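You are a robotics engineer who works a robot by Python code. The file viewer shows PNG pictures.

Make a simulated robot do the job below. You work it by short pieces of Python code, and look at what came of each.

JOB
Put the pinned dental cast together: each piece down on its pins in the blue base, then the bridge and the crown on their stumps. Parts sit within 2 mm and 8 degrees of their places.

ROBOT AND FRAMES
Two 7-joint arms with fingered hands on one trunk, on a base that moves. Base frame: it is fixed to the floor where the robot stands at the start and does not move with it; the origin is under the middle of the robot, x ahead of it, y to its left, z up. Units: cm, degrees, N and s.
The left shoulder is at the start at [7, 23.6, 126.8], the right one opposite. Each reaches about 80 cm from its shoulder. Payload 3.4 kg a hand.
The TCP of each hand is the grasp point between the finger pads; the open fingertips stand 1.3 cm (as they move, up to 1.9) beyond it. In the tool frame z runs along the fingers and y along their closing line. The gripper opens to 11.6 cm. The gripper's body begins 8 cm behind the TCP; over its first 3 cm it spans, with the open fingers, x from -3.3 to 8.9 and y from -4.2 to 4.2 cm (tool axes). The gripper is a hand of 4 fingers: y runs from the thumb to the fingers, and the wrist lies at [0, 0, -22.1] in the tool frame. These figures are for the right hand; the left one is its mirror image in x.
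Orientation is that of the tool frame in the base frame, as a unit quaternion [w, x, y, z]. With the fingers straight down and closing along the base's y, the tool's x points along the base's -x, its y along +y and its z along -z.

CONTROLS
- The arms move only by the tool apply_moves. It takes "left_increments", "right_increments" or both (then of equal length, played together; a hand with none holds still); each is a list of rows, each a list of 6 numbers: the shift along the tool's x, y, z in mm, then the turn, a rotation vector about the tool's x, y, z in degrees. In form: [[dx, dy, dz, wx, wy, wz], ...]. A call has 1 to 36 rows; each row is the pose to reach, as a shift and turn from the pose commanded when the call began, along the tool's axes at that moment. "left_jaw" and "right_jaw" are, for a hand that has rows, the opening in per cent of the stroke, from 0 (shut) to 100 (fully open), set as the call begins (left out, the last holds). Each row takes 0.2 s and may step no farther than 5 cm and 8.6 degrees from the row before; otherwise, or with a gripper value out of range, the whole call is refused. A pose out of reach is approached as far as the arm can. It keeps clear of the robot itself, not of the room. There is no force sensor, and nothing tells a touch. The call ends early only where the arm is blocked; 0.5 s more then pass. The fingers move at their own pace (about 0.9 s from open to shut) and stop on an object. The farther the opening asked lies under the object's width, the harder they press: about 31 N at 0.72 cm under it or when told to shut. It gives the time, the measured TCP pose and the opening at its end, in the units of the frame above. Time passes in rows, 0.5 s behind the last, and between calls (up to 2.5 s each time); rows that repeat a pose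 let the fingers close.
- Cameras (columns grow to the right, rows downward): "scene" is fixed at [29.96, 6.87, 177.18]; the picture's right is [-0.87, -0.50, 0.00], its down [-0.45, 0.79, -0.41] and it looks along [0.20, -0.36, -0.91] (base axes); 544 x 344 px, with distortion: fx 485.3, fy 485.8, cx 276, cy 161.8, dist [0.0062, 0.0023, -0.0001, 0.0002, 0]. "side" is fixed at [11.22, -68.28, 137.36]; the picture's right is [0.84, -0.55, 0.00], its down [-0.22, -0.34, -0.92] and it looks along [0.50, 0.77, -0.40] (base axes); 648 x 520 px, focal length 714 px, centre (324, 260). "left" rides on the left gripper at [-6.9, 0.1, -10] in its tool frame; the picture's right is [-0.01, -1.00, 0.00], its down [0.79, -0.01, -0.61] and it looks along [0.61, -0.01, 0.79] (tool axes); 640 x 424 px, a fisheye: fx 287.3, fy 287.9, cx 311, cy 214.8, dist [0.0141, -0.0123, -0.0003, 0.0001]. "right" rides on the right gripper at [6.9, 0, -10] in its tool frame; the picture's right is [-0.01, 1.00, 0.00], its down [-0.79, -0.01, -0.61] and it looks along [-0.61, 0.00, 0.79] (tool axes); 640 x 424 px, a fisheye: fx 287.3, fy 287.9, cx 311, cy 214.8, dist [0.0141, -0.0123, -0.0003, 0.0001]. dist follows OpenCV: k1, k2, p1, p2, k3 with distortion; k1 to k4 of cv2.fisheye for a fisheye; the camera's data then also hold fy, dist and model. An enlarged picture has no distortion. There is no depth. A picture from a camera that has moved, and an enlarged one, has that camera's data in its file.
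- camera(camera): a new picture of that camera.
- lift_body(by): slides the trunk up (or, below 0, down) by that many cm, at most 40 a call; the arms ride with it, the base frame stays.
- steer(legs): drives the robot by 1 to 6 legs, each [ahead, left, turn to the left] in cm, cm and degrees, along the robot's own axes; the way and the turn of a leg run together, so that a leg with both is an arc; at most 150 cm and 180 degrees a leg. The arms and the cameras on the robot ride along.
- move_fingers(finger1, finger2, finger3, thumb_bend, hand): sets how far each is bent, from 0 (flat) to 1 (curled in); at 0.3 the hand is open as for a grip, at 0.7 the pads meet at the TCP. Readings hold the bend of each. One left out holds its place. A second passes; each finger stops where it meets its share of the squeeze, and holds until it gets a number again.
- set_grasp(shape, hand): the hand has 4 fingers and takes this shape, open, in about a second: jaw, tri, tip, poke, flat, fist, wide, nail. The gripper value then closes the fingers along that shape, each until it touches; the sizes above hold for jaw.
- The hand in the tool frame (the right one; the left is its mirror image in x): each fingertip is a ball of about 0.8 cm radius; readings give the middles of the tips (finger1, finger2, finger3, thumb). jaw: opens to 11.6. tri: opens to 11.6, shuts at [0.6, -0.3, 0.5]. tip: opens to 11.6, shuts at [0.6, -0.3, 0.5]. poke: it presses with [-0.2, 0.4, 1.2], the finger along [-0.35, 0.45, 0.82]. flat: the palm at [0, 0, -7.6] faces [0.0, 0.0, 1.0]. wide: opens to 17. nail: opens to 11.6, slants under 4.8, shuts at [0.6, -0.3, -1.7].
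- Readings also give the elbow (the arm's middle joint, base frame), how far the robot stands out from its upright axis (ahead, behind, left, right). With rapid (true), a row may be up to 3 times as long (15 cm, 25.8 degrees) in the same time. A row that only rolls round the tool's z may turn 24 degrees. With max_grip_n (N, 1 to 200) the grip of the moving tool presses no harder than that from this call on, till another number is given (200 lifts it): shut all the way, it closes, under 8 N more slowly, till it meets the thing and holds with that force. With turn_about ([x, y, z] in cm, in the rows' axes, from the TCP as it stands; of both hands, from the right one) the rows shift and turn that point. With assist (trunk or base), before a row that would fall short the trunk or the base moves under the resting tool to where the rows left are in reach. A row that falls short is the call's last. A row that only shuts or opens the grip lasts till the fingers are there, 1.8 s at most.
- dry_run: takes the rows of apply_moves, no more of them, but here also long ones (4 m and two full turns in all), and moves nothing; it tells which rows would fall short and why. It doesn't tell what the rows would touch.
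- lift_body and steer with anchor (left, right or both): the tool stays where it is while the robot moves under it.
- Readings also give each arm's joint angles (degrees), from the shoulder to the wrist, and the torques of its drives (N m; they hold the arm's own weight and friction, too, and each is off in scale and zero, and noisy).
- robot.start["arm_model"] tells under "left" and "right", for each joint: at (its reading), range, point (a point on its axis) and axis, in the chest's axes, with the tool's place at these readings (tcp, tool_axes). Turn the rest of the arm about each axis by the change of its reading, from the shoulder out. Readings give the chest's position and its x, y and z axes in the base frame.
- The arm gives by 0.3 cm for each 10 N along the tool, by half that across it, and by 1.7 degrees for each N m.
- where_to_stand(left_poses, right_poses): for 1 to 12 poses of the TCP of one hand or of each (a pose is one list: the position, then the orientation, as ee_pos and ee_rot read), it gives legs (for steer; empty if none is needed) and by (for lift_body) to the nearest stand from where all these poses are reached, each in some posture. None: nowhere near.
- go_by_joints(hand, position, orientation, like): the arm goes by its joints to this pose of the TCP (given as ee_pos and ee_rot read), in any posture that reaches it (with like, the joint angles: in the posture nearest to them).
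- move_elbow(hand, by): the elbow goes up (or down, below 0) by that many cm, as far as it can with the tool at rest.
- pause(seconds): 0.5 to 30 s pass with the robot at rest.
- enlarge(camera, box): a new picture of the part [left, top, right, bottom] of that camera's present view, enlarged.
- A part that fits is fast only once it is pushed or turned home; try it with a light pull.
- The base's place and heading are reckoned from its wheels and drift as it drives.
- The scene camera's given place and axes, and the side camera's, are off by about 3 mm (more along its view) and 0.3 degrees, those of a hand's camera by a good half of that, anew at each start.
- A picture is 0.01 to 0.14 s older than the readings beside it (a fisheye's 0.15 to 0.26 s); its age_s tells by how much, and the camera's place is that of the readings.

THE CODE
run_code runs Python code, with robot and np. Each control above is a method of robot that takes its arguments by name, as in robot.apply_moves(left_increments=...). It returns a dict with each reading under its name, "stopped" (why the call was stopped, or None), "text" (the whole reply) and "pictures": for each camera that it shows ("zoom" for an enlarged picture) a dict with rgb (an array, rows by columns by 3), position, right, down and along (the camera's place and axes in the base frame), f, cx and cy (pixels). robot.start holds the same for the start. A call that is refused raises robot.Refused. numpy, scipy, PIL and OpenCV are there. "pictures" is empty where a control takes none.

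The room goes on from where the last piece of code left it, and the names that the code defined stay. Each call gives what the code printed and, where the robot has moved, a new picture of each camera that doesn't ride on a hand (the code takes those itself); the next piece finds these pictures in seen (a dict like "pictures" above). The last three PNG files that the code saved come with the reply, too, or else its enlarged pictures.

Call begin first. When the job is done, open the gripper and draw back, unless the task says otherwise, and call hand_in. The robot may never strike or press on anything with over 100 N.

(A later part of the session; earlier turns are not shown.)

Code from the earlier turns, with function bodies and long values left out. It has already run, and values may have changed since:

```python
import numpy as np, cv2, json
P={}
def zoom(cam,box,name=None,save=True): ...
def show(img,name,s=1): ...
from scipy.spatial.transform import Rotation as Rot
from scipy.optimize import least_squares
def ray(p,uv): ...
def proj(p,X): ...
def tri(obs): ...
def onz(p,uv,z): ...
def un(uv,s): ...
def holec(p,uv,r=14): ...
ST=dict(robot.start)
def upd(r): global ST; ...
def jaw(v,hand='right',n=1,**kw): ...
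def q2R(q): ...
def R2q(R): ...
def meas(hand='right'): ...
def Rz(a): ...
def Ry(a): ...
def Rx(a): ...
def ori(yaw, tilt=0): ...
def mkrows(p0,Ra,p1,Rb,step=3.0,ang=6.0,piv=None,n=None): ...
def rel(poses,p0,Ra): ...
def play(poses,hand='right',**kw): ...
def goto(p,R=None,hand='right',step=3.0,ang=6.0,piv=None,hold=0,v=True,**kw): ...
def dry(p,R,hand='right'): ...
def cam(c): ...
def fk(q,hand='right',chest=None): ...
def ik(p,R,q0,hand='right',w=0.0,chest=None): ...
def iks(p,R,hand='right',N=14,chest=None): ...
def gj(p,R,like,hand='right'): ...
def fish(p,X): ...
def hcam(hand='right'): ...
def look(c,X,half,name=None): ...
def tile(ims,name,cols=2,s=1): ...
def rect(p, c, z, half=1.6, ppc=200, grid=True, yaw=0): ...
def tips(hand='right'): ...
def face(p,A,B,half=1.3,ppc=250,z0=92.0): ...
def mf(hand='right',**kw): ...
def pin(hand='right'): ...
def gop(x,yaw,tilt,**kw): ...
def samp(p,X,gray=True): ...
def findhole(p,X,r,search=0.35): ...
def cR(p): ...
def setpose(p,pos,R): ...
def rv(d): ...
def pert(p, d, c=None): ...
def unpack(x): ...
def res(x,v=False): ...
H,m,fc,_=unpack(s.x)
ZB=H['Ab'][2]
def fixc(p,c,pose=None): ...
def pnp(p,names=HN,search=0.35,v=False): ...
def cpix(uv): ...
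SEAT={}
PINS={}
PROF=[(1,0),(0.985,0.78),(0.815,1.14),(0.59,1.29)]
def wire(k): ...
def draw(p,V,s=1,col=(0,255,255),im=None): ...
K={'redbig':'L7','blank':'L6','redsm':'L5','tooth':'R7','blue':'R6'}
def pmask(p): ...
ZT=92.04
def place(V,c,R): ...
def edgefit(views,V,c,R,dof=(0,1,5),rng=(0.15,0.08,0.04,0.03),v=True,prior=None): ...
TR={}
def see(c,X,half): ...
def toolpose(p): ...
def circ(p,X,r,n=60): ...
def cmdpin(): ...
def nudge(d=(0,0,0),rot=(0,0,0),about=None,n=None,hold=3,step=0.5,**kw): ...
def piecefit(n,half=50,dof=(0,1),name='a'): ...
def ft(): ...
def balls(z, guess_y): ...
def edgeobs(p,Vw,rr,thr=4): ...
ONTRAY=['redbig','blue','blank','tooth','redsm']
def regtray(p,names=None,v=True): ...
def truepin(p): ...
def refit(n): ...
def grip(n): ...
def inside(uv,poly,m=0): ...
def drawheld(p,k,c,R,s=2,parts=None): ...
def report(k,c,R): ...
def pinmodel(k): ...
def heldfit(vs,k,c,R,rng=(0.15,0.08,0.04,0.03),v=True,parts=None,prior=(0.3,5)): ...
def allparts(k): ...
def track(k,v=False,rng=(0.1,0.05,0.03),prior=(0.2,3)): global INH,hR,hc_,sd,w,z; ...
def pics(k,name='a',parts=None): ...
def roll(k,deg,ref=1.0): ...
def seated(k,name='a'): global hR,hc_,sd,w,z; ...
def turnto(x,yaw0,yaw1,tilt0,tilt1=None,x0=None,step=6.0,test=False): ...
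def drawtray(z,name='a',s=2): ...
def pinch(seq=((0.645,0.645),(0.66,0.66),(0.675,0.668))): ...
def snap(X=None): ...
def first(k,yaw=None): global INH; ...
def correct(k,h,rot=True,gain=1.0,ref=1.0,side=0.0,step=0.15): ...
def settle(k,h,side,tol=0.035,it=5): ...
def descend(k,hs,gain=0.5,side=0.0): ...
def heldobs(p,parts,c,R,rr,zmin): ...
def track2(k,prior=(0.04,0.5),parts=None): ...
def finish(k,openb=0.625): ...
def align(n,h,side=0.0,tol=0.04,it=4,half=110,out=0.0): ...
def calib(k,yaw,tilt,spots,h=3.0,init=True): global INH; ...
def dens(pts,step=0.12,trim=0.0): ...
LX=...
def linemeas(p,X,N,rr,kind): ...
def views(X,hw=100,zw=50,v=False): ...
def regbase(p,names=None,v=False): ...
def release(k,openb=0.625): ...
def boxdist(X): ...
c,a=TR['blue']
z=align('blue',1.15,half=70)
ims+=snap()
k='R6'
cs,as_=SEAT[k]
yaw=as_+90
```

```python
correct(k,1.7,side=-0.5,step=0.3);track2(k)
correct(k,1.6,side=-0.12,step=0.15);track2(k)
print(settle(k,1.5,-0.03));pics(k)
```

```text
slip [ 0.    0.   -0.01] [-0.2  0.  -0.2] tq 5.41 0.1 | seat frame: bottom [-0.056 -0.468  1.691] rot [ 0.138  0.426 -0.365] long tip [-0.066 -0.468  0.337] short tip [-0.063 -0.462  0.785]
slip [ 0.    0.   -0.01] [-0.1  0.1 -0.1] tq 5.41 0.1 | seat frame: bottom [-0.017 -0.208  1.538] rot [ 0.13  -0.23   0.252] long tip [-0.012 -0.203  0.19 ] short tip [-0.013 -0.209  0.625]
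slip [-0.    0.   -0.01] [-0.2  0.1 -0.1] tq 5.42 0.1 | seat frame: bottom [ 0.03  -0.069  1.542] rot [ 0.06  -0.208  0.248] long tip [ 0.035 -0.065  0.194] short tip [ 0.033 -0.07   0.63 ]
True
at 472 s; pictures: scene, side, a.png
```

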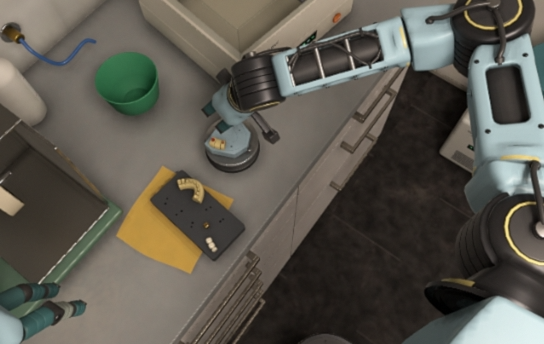

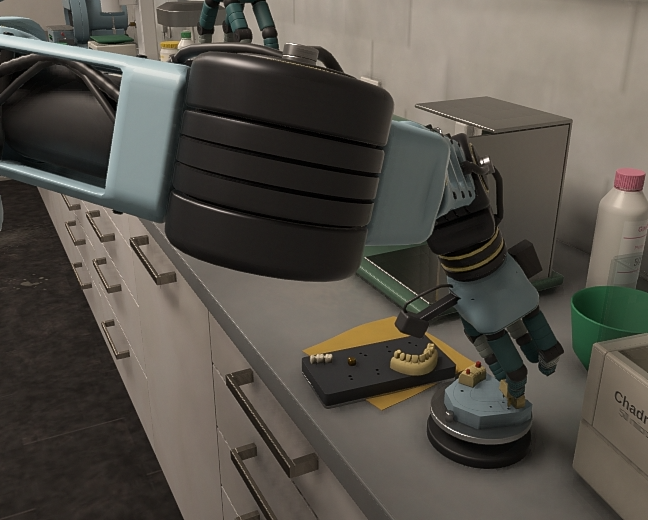

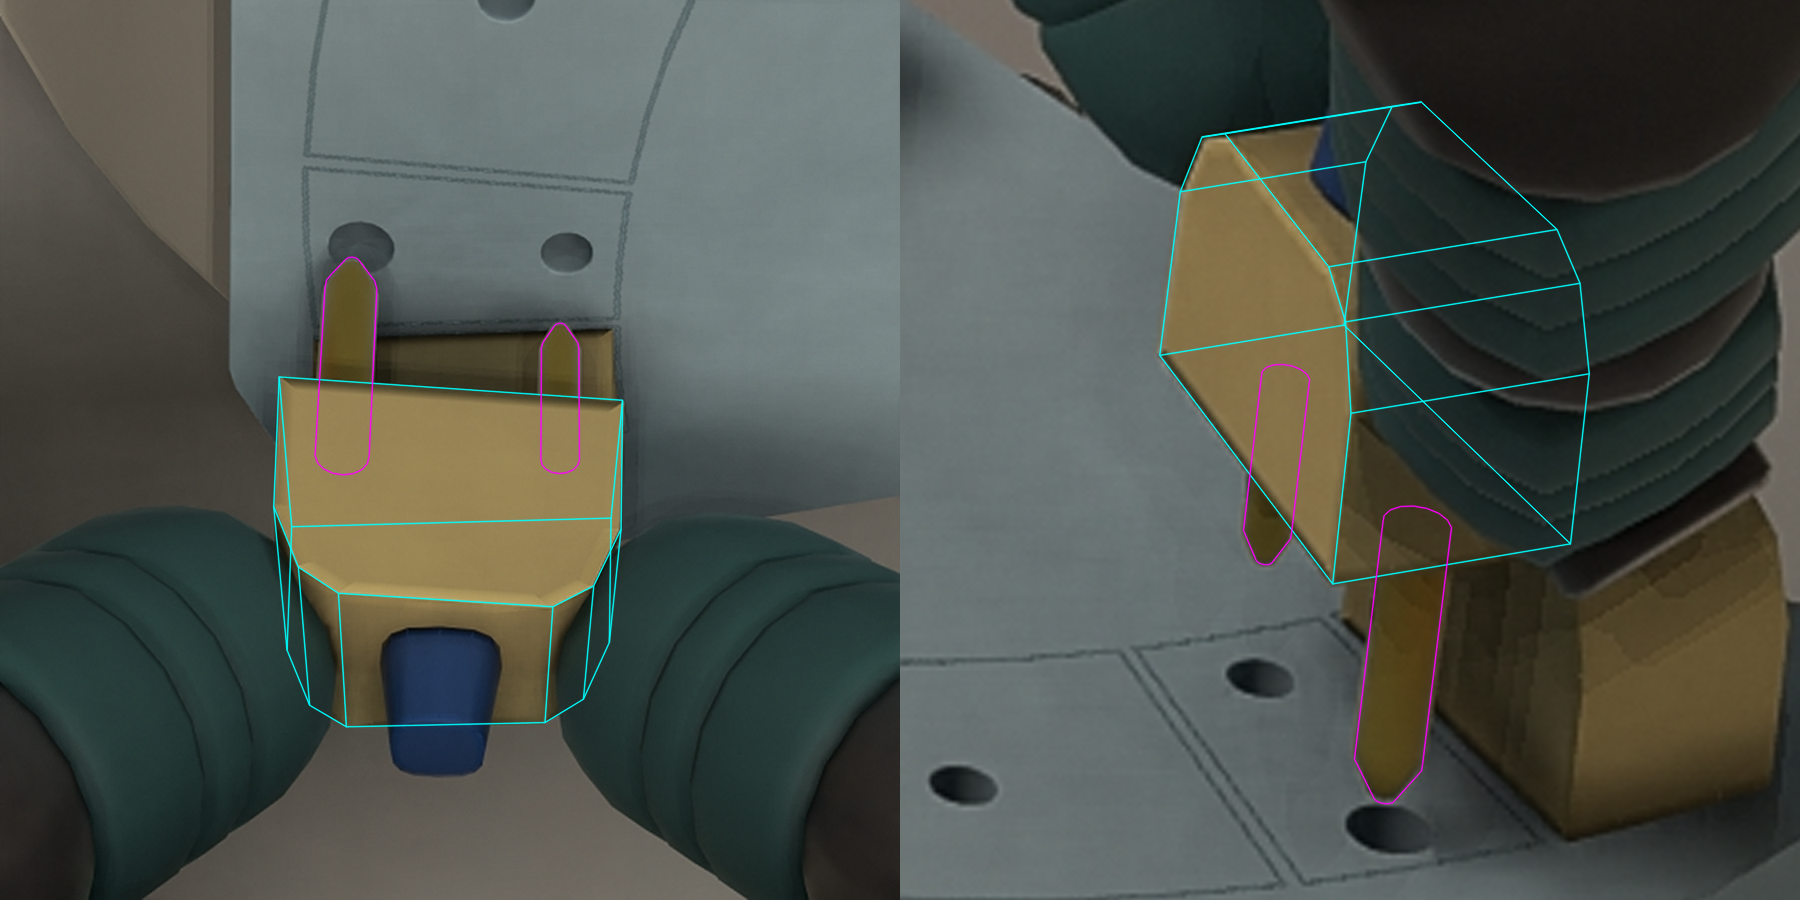

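```python
ok=descend(k,[1.38,1.18,0.97,0.72,0.45,0.2],gain=0.55,side=-0.01);pics(k,'b')
if ok: finish(k)
```

```text
slip [ 0.    0.   -0.01] [-0.3 -0.  -0.1] tq 5.45 0.09 | seat frame: bottom [0.013 0.01  1.332] rot [ 0.002 -0.294  0.243] long tip [ 0.02   0.013 -0.015] short tip [0.018 0.008 0.42 ]
slip [ 0.    0.   -0.01] [-0.2  0.  -0.1] tq 5.47 0.1 | seat frame: bottom [-0.008  0.073  1.242] rot [ 0.029 -0.284  0.235] long tip [-0.001  0.076 -0.105] short tip [-0.003  0.071  0.329]
slip [ 0.    0.03 -0.02] [0.4 0.  0. ] tq 5.42 0.1 | seat frame: bottom [-0.028 -0.033  0.957] rot [ 0.689 -0.296  0.356] long tip [-0.021 -0.013 -0.39 ] short tip [-0.023 -0.025  0.044]
slip [-0.    0.01 -0.02] [0.  0.1 0.1] tq 5.42 0.09 | seat frame: bottom [0.009 0.009 0.68 ] rot [ 0.298 -0.156  0.471] long tip [ 0.013  0.02  -0.669] short tip [ 0.012  0.009 -0.232]
slip [-0.    0.05 -0.03] [-0.1 -0.3 -0.1] tq 5.39 0.09 | seat frame: bottom [-0.014  0.02   0.47 ] rot [ 0.198 -0.537  0.274] long tip [-0.001  0.027 -0.875] short tip [-0.005  0.02  -0.445]
slip [-0.03  0.06 -0.02] [-0.2  0.  -0.1] tq 5.14 -0.04 | seat frame: bottom [0.009 0.01  0.23 ] rot [ 0.081 -0.237  0.22 ] long tip [ 0.015  0.014 -1.117] short tip [ 0.013  0.009 -0.682]
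slip [-0.06  0.02  0.  ] [ 0.  -0.1 -0.1] tq 4.93 0.12 | seat frame: bottom [-0.012 -0.037 -0.054] rot [ 0.31  -0.371  0.21 ] long tip [-0.003 -0.028 -1.4  ] short tip [-0.006 -0.034 -0.968]
slip [-0.06  0.02  0.01] [ 0.  -0.1 -0.1] tq 4.97 0.11 | seat frame: bottom [-0.014 -0.036 -0.05 ] rot [ 0.301 -0.367  0.225] long tip [-0.005 -0.027 -1.397] short tip [-0.008 -0.034 -0.964]
{'finger1': 0.625, 'thumb_bend': 0.625} w 2.47 [[1.93, 2.01, 0.42], [-1.89, 1.23, 0.5], [-1.9, -1.25, 0.46], [1.88, -1.97, 0.53]] [0.62, 0.68, 0.68, 0.61]
tips [1.93, 2.01, 0.42] [1.88, -1.97, 0.53] pin [ 59.101 -28.114  96.442] err [ 0.053  0.043 -0.172] tq [8.97, 0.33, 5.3, 0.14, -0.29, 0.09, -0.05]
heldfit [[(71, 0.002)], [(34, -0.0)]] med 0.0045
seat frame: bottom [-0.011 -0.01  -0.013] rot [ 0.614  0.752 -0.204] long tip [-0.029  0.003 -1.37 ] short tip [-0.023  0.002 -0.915]
at 493 s; pictures: scene, side, b.png, a.png
```

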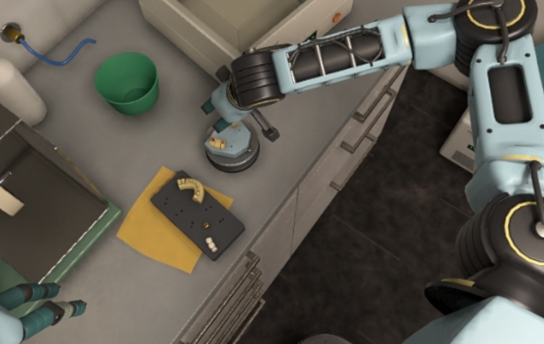

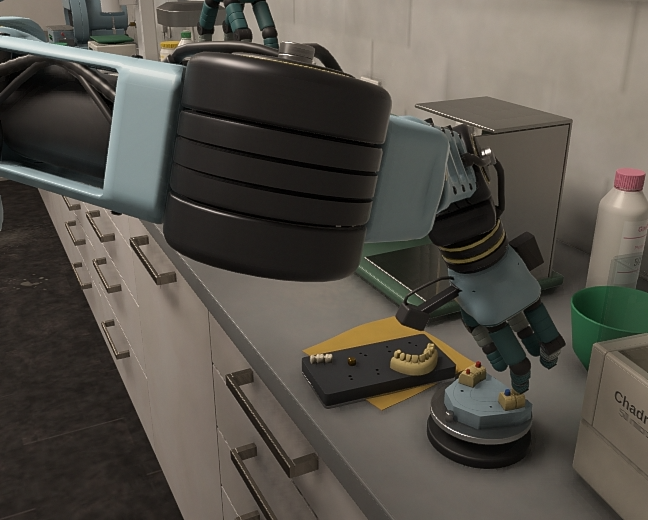

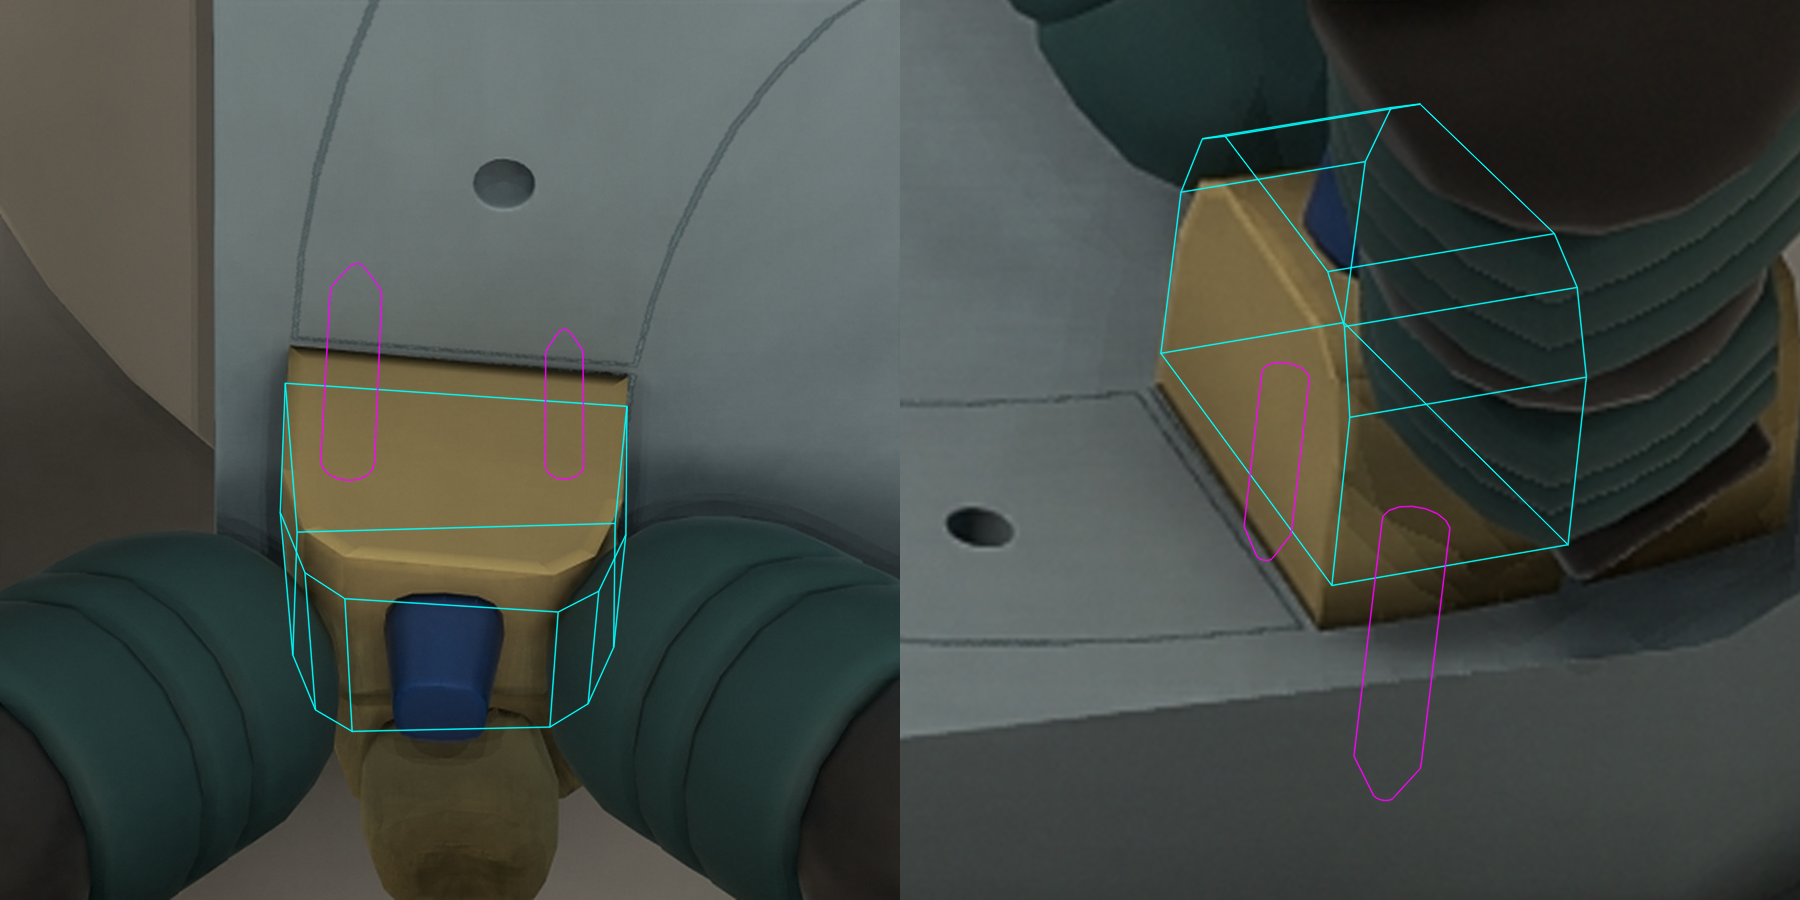

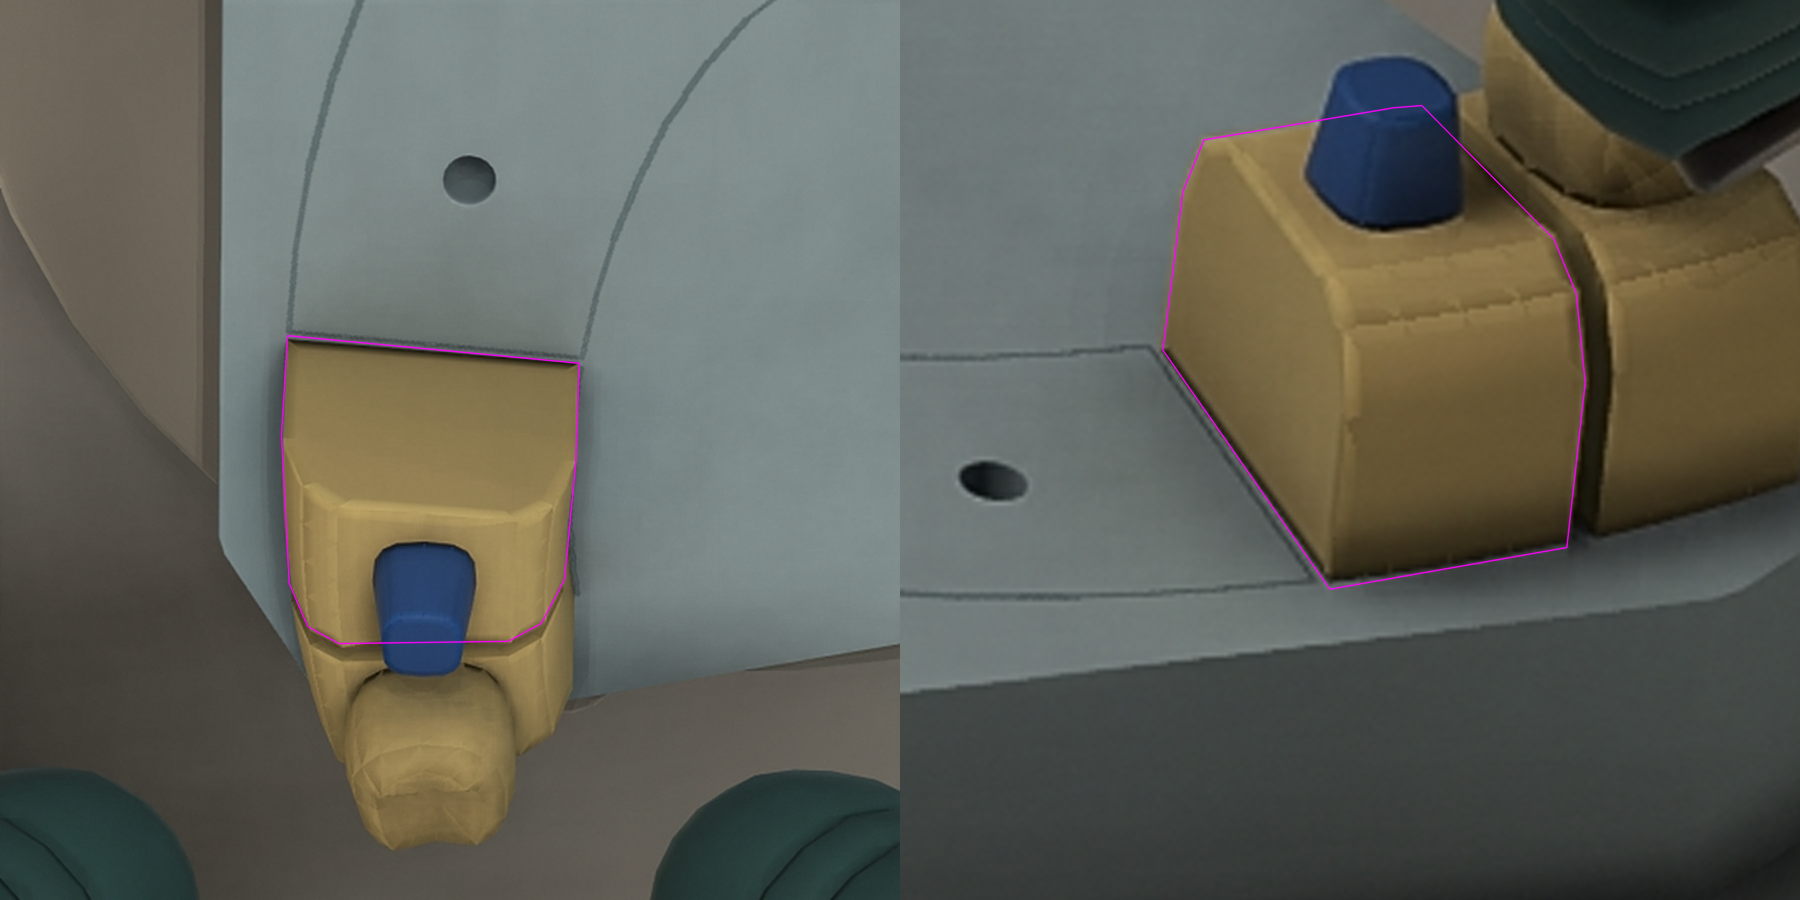

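```python
nudge((-1,0.5,2),step=1,hold=0);gop([56,-16,101],0,20,step=2,v=False)
# tuck the idle pair again
def tuck():
    upd(robot.set_grasp(shape='nail',hand='right'));jaw(20,n=4,max_grip_n=200)
    for b in(0.3,0.3,0.3,0.55,0.6): upd(robot.move_fingers(hand='right',finger1=b,thumb_bend=b))
    grip(20);print(ST['right_fingertips'])
tuck()
gop([62,-8,99],-45,20,step=2,hold=3,v=False);upd(robot.pause(seconds=0.8))
a1=see('right',[60,-13.3,93],85)
gop([63,-13.5,99],0,10,step=2,hold=3,v=False);upd(robot.pause(seconds=0.8))
a2=see('right',[60,-13.3,93],85)
AC={'Lo':cpix((1055,545)),'Li':cpix((837,641)),'Ri':cpix((404,701)),'Ro':cpix((184,610))};print(AC)
tile([a1,a2],'a',2,1.4)
```

```text
[[1.86, 2.27, 0.51], [-1.9, 2.03, -1.69], [-1.96, -1.86, -1.79], [1.85, -2.36, 0.45]]
{'Lo': array([ 57.783, -22.502,  95.226]), 'Li': array([ 58.467, -24.064,  95.226]), 'Ri': array([ 58.888, -27.164,  95.226]), 'Ro': array([ 58.233, -28.737,  95.226])}
at 512 s; pictures: scene, side, a.png
```

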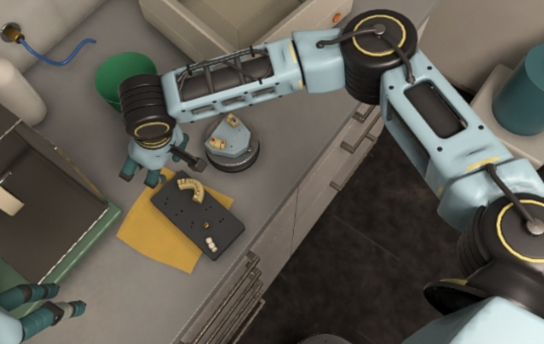

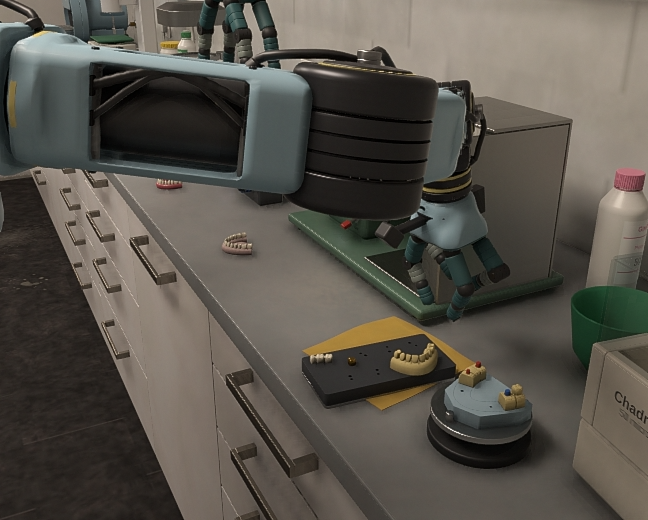

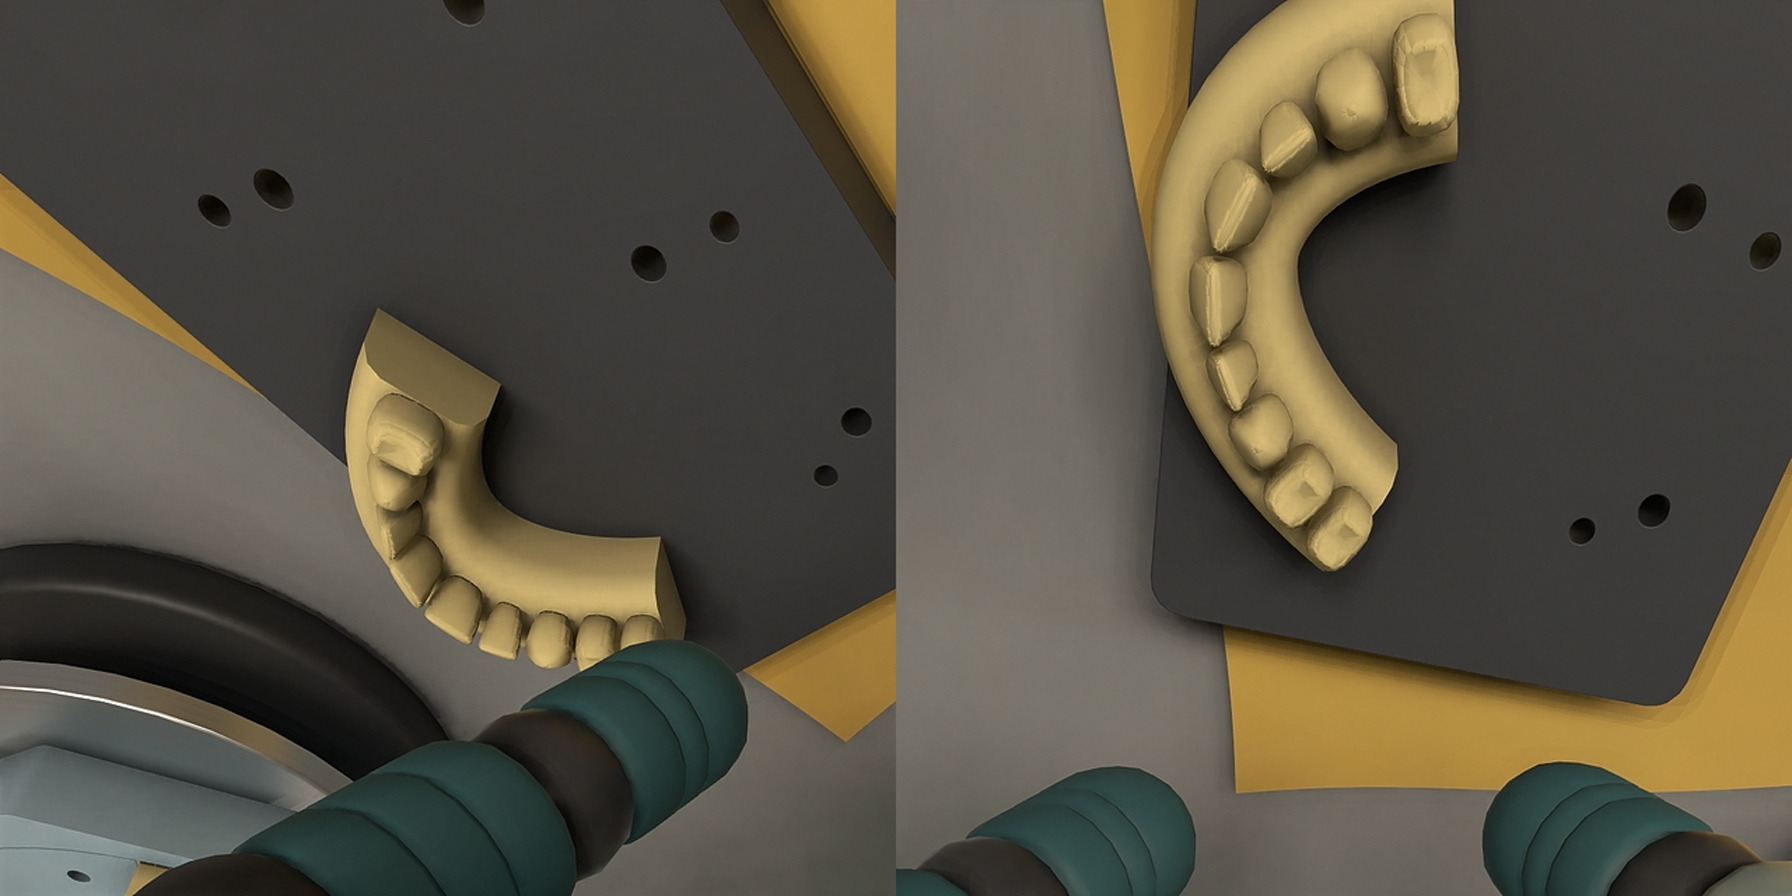

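```python
from scipy.interpolate import splprep,splev
# centre line from the scribed curves
outer=np.r_[[AC['Ro']],LX[:len(dens([(195,588),(232,510),(285,425),(335,362),(388,309),(455,261),(535,224),(632,207),(722,217),(812,251),(880,299),(935,353),(985,416),(1022,478),(1045,524)])[0])],[AC['Lo']]]
inner=np.r_[[AC['Ri']],LX[len(outer)-2:],[AC['Li']]]
def cline(x,t): # parabola-like curve in a turned frame
    P_=np.stack([x[3]*t**2+x[4]*t**4+x[5]*np.abs(t)**3,t,0*t],-1);T_=np.stack([2*x[3]*t+4*x[4]*t**3+3*x[5]*t*np.abs(t),1+0*t,0*t],-1);T_/=np.linalg.norm(T_,axis=1,keepdims=True)
    Q=Rz(x[2]);return P_@Q.T+[x[0],x[1],ZB],np.stack([-T_[:,1],T_[:,0],0*t],-1)@Q.T
tt=np.linspace(-2.8,2.8,2801)
def sdist(x,Y):
    C,Nn=cline(x,tt);i=np.argmin(((Y[:,None]-C[None])**2).sum(2),1);return ((Y-C[i])*Nn[i]).sum(1),tt[i]
s=least_squares(lambda x:np.r_[sdist(x,outer)[0]-x[6],sdist(x,inner)[0]+x[6]],[56.2,-25.4,-2,0.35,0,0,0.85],loss='soft_l1',f_scale=0.01);XA=s.x;print(XA,np.abs(s.fun).max(),s.fun.std())
tR_=sdist(XA,np.array([AC['Ro'],AC['Ri']]))[1];tL_=sdist(XA,np.array([AC['Lo'],AC['Li']]))[1];print(tR_,tL_)
cA=np.array([XA[0],XA[1],ZB]);aA=180+XA[2];SEAT['A']=(cA,aA);SA=Rz(aA)
PINS['A']=(np.array([H['Ab'],H['As']])-cA)@SA;print(PINS['A'])
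def archgrid(n=60):
    C,Nn=cline(XA,np.linspace(tR_.mean(),tL_.mean(),n));pr=[(s_,h) for s_,h in PROF]+[(-s_,h) for s_,h in PROF[::-1]]
    G=np.stack([C+Nn*s_*0.853*0.99+[0,0,h] for s_,h in pr],1);return (G-cA)@SA
class Mesh:
    def __init__(s,grids,sub=4):
        s.quads=[];pts=[]
        for G in grids:
            for i in range(len(G)-1):
                for j in range(G.shape[1]): s.quads.append([G[i,j],G[i,(j+1)%G.shape[1]],G[i+1,(j+1)%G.shape[1]],G[i+1,j]])
            pts.append(G.reshape(-1,3))
            for i in range(len(G)):
                for j in range(G.shape[1]):
                    a,b=G[i,j],G[i,(j+1)%G.shape[1]];m=int(np.linalg.norm(b-a)/0.08)
                    if m: pts.append(a+(b-a)*((np.arange(m)+.5)/m)[:,None])
        s.caps=[g for G in grids for g in(G[0],G[-1])];s.quads=np.array(s.quads);s.pts=np.concatenate(pts)
    def mask(s,p,c,R,S=2):
        hh,ww=p['rgb'].shape[:2];M=np.zeros((hh*S,ww*S),np.uint8);f=lambda X:(((proj(p,place(X,c,R))+.5)*S-.5)*16).round().astype(np.int32)
        for q in f(s.quads): cv2.fillConvexPoly(M,q,1,8,4)
        for g in s.caps: cv2.fillPoly(M,[f(g)],1,8,4)
        return M
    def sil(s,p,c,R,S=2):
        M=s.mask(p,c,R,S);D=(cv2.distanceTransform(M,cv2.DIST_L2,5)-cv2.distanceTransform(1-M,cv2.DIST_L2,5)).astype(np.float32);B=cv2.GaussianBlur(M.astype(np.float32),(0,0),3)
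        uv=proj(p,place(s.pts,c,R));q=((uv+.5)*S-.5).astype(np.float32)[None];g=lambda A:cv2.remap(A,q[...,0],q[...,1],cv2.INTER_LINEAR,borderValue=-99)[0]
        d=g(D);n=-np.stack([g(cv2.Sobel(B,cv2.CV_32F,1,0)),g(cv2.Sobel(B,cv2.CV_32F,0,1))],-1);hh,ww=p['rgb'].shape[:2]
        ok=(d>-2)&(d<1.6)&(uv[:,0]>10)&(uv[:,0]<ww-10)&(uv[:,1]>10)&(uv[:,1]<hh-10);idx=np.nonzero(ok)[0];idx=idx[np.argsort(d[idx])]
        ppc=p['f']/((c-p['position'])@p['along']);_,u=np.unique((uv[idx]/(0.05*ppc)).astype(int)@[1,10000],return_index=True);idx=idx[u]
        return s.pts[idx],uv[idx],n[idx]/(np.linalg.norm(n[idx],axis=1,keepdims=True)+1e-9),ppc
def edge_yellow(g):
    y=(g[...,0]-g[...,2])/(g.sum(-1)+15);dy=-(y[6:]-y[:-6]);i=np.argmax(dy)
    if dy[i]<0.025 or i==0 or i==len(dy)-1 or (g[-1,1]-g[-1,0])/(g[-1].sum()+10)>0.06 or y[-1]>0.11: return None
    dg=np.linalg.norm(g[4:]-g[:-4],axis=1);k=i+1;lo,hi=max(0,k-3),min(len(dg),k+7);return lo+np.argmax(dg[lo:hi])+2
def meshobs(p,mesh,c,R,rr,edge=edge_yellow,zmin=0):
    X,U,N,ppc=mesh.sil(p,c,R);im=cv2.GaussianBlur(p['rgb'].astype(np.float32),(0,0),0.6);ss=np.arange(-rr*ppc-2,rr*ppc+2.01,0.25);o=[]
    if len(X)==0: return o
    q=(U[:,None]+N[:,None]*ss[None,:,None]).astype(np.float32);G=cv2.remap(im,q[...,0],q[...,1],cv2.INTER_CUBIC,borderMode=cv2.BORDER_REPLICATE)
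    for x,u,n,g in zip(X,U,N,G):
        if (R@x+c)[2]<zmin: continue
        i=edge(g)
        if i is not None: o.append((x,u+ss[i]*n,n/ppc))
    return o
def meshfit(vs,mesh,c,R,rng=(0.2,0.1,0.05,0.03),prior=(0.3,0.3,0.3,5,5,5),edge=edge_yellow,v=True,zmin=0):
    c0,R0_=np.array(c,float),R;d=np.zeros(6)
    for rr in rng:
        O=[(p,*[np.array(a) for a in zip(*o)]) for p in vs for o in [meshobs(p,mesh,c,R,rr,edge,zmin)] if o];sg=rr/3
        def err(d): return [((proj(p,place(X,c0+d[:3],rv(d[3:])@R0_))-U)*N).sum(1) for p,X,U,N in O]
        def f(d):
            e=np.concatenate(err(d))/sg;return np.r_[np.sign(e)*np.sqrt(np.log1p(e*e))*0.5,d/np.array(prior)]
        d=least_squares(f,d,x_scale=[.1]*3+[3]*3).x;c,R=c0+d[:3],rv(d[3:])@R0_
    if v: print('meshfit',[(len(e),round(float(np.median(e)),3),round(float(np.median(np.abs(e))),3)) for e in err(d)])
    return c,R
def drawmesh(p,mesh,c,R,s=2,im=None,col=(0,255,255)):
    im=cv2.resize(p['rgb'],None,fx=s,fy=s,interpolation=cv2.INTER_CUBIC) if im is None else im
    cn,_=cv2.findContours(mesh.mask(p,c,R,s),cv2.RETR_LIST,cv2.CHAIN_APPROX_NONE);cv2.drawContours(im,cn,-1,col,1);return im
ARCH=Mesh([archgrid()])
A_=(np.array([AC['Lo'],AC['Ri']])-cA)@SA;B_=np.array([[56.853,-12.282,ZT],[61.636,-12.597,ZT]]);ang=lambda v:np.degrees(np.arctan2(v[1],v[0]));a=ang(B_[1]-B_[0])-ang(A_[1]-A_[0]);c=B_.mean(0)-Rz(a)@A_.mean(0)
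gop([56,-19,102],0,20,step=2,v=False);upd(robot.pause(seconds=0.5))
vs=[see('side',[58,-11,92.5],70),see('scene',[57.5,-10.5,92.5],50)]
c,R=meshfit([P['side_tray1'],P['sc_tray1']],ARCH,c,Rz(a),prior=(.3,.3,.03,.01,.01,5));print(c,Rot.from_matrix(R).as_euler('ZYX',degrees=True))
TR['arch']=(c,ang(R[:,0]));K['arch']='A'
show(drawmesh(P['side_tray1'],ARCH,c,R),'a');show(drawmesh(vs[1],ARCH,c,R,3),'b')
```

```text
[ 56.218 -25.405  -2.168   0.341   0.022  -0.029   0.851] 0.014897075262028658 0.005102847364343175
[-2.472 -2.452] [2.194 2.182]
[[-0.903 -1.62   0.   ]
 [-1.5    2.023  0.   ]]
meshfit [(117, -0.007, 0.009), (169, -0.012, 0.014)]
[ 59.195 -14.617  91.997] [-109.666    0.      -0.   ]
at 514 s; pictures: scene, side, a.png, b.png
```

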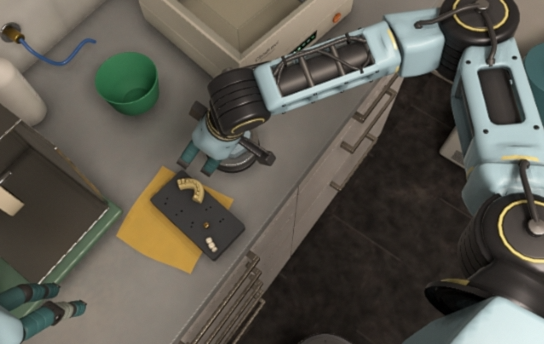

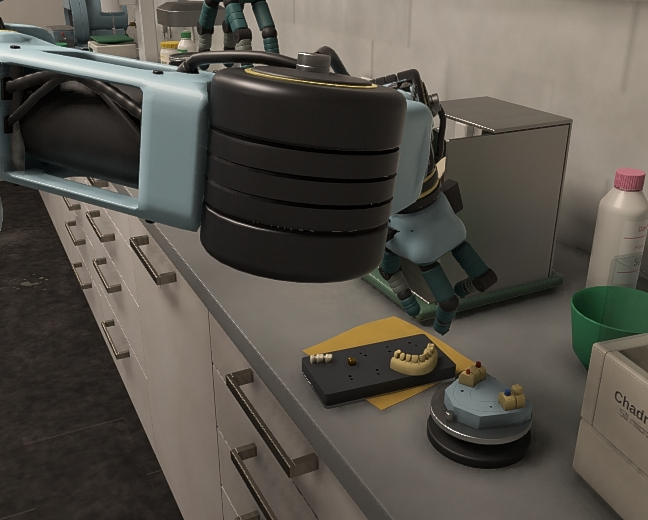

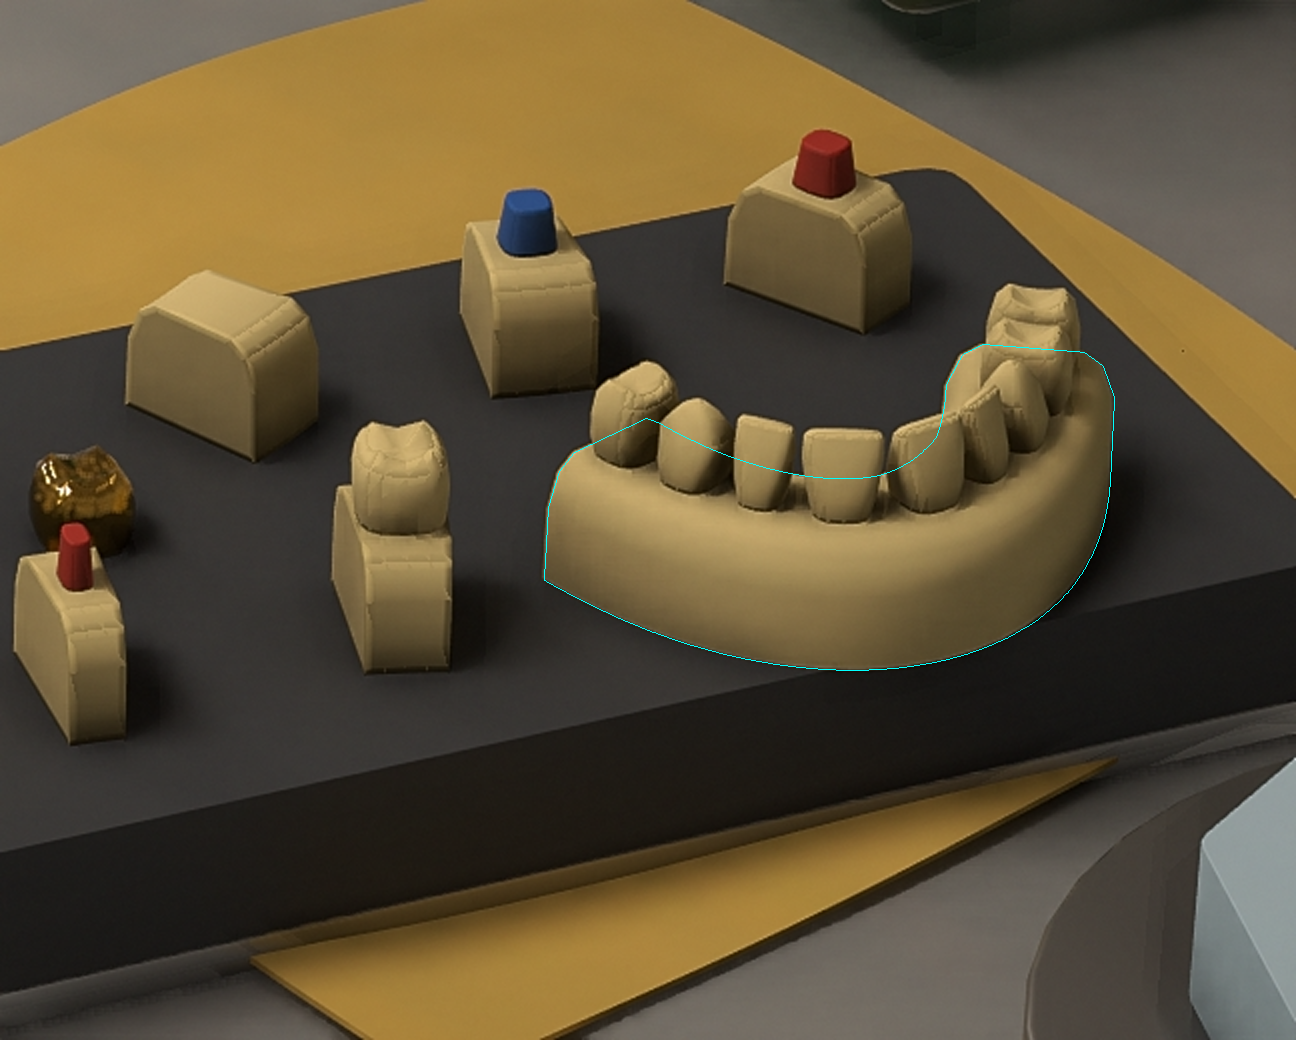

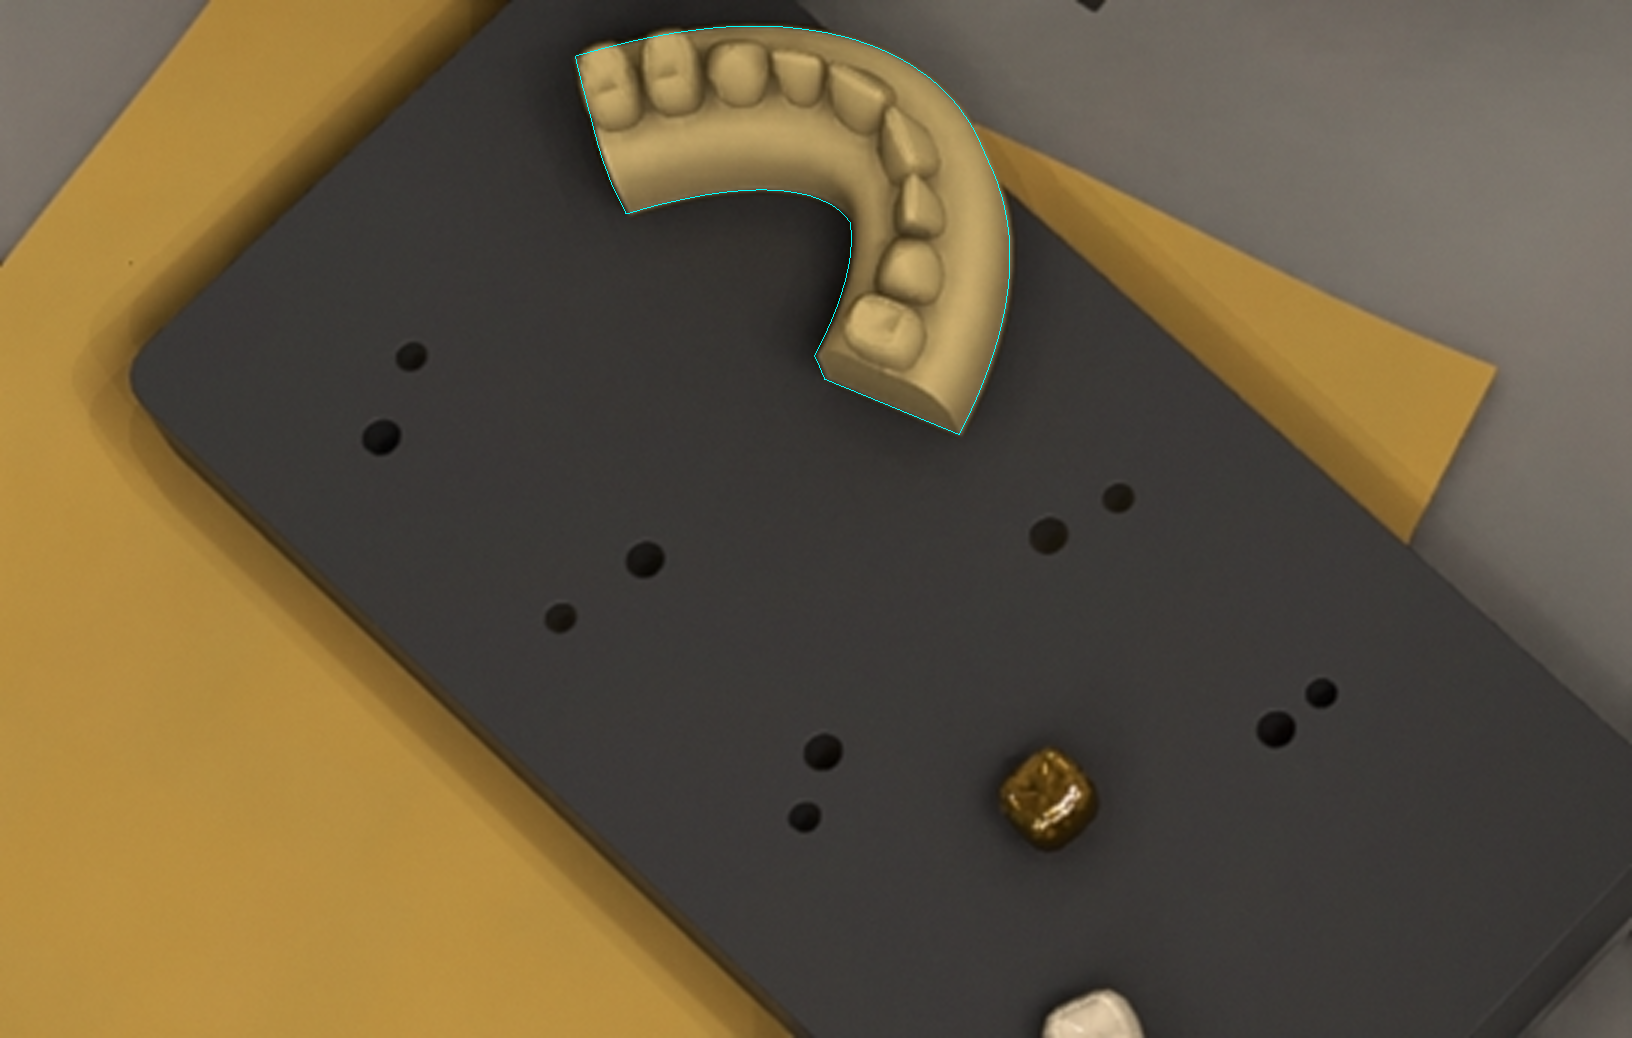

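```python
TH={};THR={}
sA=see('side',[60,-9.5,92.2],54);sB=see('side',[54,-10,92.2],54)
for n in('redbig','blue','blank','tooth','redsm'):
    for j,r in enumerate((0.205,0.168)):
        X=TR[n][0]+Rz(TR[n][1])@PINS[K[n]][j];X[2]=ZT;ob=[];qs=[]
        for p in(sA if X[0]>57.5 else sB,vs[1]):
            u,ok,qq=findhole(p,X,r,0.15);qs.append((ok,round(float(qq[0]),2),round(float(qq[1]),3)));ob.append((p,u))
        Y,e=tri(ob);print(n,j,Y,e,qs);TH[n+str(j)]=Y;THR[n+str(j)]=r
```

```text
redbig 0 [62.553 -8.967 92.006] [0.004, 0.004] [(np.True_, 0.94, 0.209), (np.True_, 0.93, 0.212)]
redbig 1 [62.818 -9.931 92.008] [0.003, 0.003] [(np.True_, 0.94, 0.168), (np.True_, 0.93, 0.174)]
blue 0 [59.137 -9.257 92.008] [0.003, 0.003] [(np.True_, 0.94, 0.209), (np.True_, 0.93, 0.213)]
blue 1 [59.569 -8.218 92.006] [0.004, 0.004] [(np.True_, 0.93, 0.17), (np.True_, 0.93, 0.173)]
blank 0 [56.141 -8.392 92.007] [0.004, 0.004] [(np.True_, 0.94, 0.21), (np.True_, 0.93, 0.212)]
blank 1 [55.899 -7.67  92.006] [0.007, 0.007] [(np.True_, 0.94, 0.17), (np.True_, 0.93, 0.175)]
tooth 0 [ 55.362 -11.764  92.008] [0.003, 0.003] [(np.True_, 0.93, 0.212), (np.True_, 0.93, 0.214)]
tooth 1 [ 54.925 -12.531  92.008] [0.003, 0.003] [(np.True_, 0.94, 0.17), (np.True_, 0.93, 0.174)]
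redsm 0 [ 51.916 -11.137  92.01 ] [0.004, 0.004] [(np.True_, 0.94, 0.211), (np.True_, 0.93, 0.212)]
redsm 1 [ 51.702 -11.741  92.011] [0.003, 0.003] [(np.True_, 0.94, 0.171), (np.True_, 0.93, 0.173)]
at 514 s; pictures: 894_zoom.png, 895_zoom.png
```

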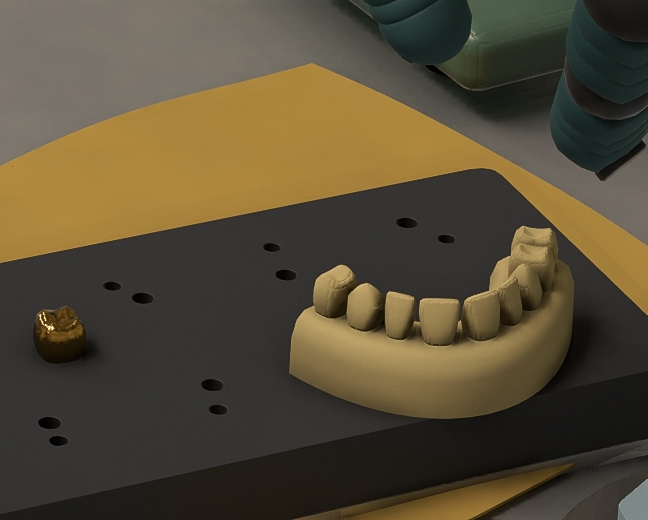

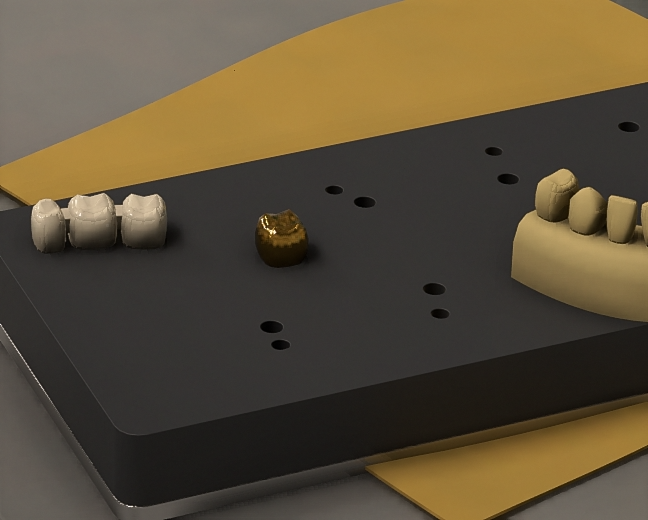

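```python
ZT=92.008
for n in TH: TH[n][2]=ZT;THR[n]=0.211 if n.endswith('0') else 0.171
def regtray(p,names=None,v=True,extra=None):
    det={};p0=p;c=pin()
    for n in TH:
        uv=proj(p,TH[n])
        if (TH[n]-p['position'])@p['along']>0 and uv.min()>12 and uv.max()<p['rgb'].shape[0]-12:
            u,ok,qq=findhole(p,TH[n],THR[n],0.25)
            if ok: det[n]=u
    def f(d): 
        q=pert(p0,d,c);return np.concatenate([(proj(q,TH[n])-uv)/0.15 for n,uv in det.items()]+[d/[.1,.1,.1,.15,.15,.15]])
    s=least_squares(f,np.zeros(6),loss='soft_l1',f_scale=2)
    if v or len(det)<3: print('regtray',len(det),(s.fun[:-6].std()*0.15).round(3) if det else None,s.x)
    return pert(p0,s.x,c)
def align(n,h,side=0.0,tol=0.04,it=4,half=130,out=0.0,lookat=None):
    c,a=TR[n]
    for k in range(it):
        upd(robot.pause(seconds=0.7))
        z=regtray(see('right',c+[0,0,.8] if lookat is None else lookat,half),v=False);d=Rz(a).T@(truepin(z)-c)
        print('pinch in piece frame',d,'read h',round(pin()[2]-c[2],2),'tq',ST['right_joint torques'][2],ST['right_joint torques'][5]);e=np.array([out,side,h])-d
        if np.abs(e).max()<tol or k==it-1: break
        nudge(Rz(a)@e*(1 if k==0 else 0.7))
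    return z
c,a=TR['arch'];c[2]=ZT;mf(finger1=0.615,thumb_bend=0.615)
gop(c+[0,0,7],a+90,20,step=2,v=False);gop(c+[0,0,3.3],a+90,20,step=1,hold=3)
z=align('arch',3.3,it=2,lookat=[57.5,-12,92]);nudge((0,0,-1.9),step=0.3);z=align('arch',1.1,lookat=[57.5,-12,92])
show(drawmesh(z,ARCH,c,Rz(a)),'a');show(see('side',c+[0,0,1],54),'b',1.5)
```

```text
{'finger1': 0.615, 'thumb_bend': 0.615} w 2.73 [[1.93, 2.08, 0.47], [-1.9, 2.03, -1.69], [-1.96, -1.86, -1.79], [1.9, -2.11, 0.55]] [0.61, 0.67, 0.67, 0.61]
right at [ 60.8  -15.11  96.2 ] err [ 0.093  0.063 -0.12 ] [-0.133  0.027 -0.125] q [75.6, 50.7, -93.8, 103.6, 57.0, -73.3, -10.5]
pinch in piece frame [-0.069  0.03   3.225] read h 3.17 tq 5.37 0.02
pinch in piece frame [-0.056  0.015  3.353] read h 3.38 tq 5.33 0.01
pinch in piece frame [-0.023 -0.011  1.444] read h 1.48 tq 5.27 0.0
pinch in piece frame [0.057 0.038 1.06 ] read h 1.04 tq 5.12 0.01
pinch in piece frame [-0.023 -0.021  1.115] read h 0.95 tq 5.29 -0.03
at 527 s; pictures: scene, side, a.png, b.png
```

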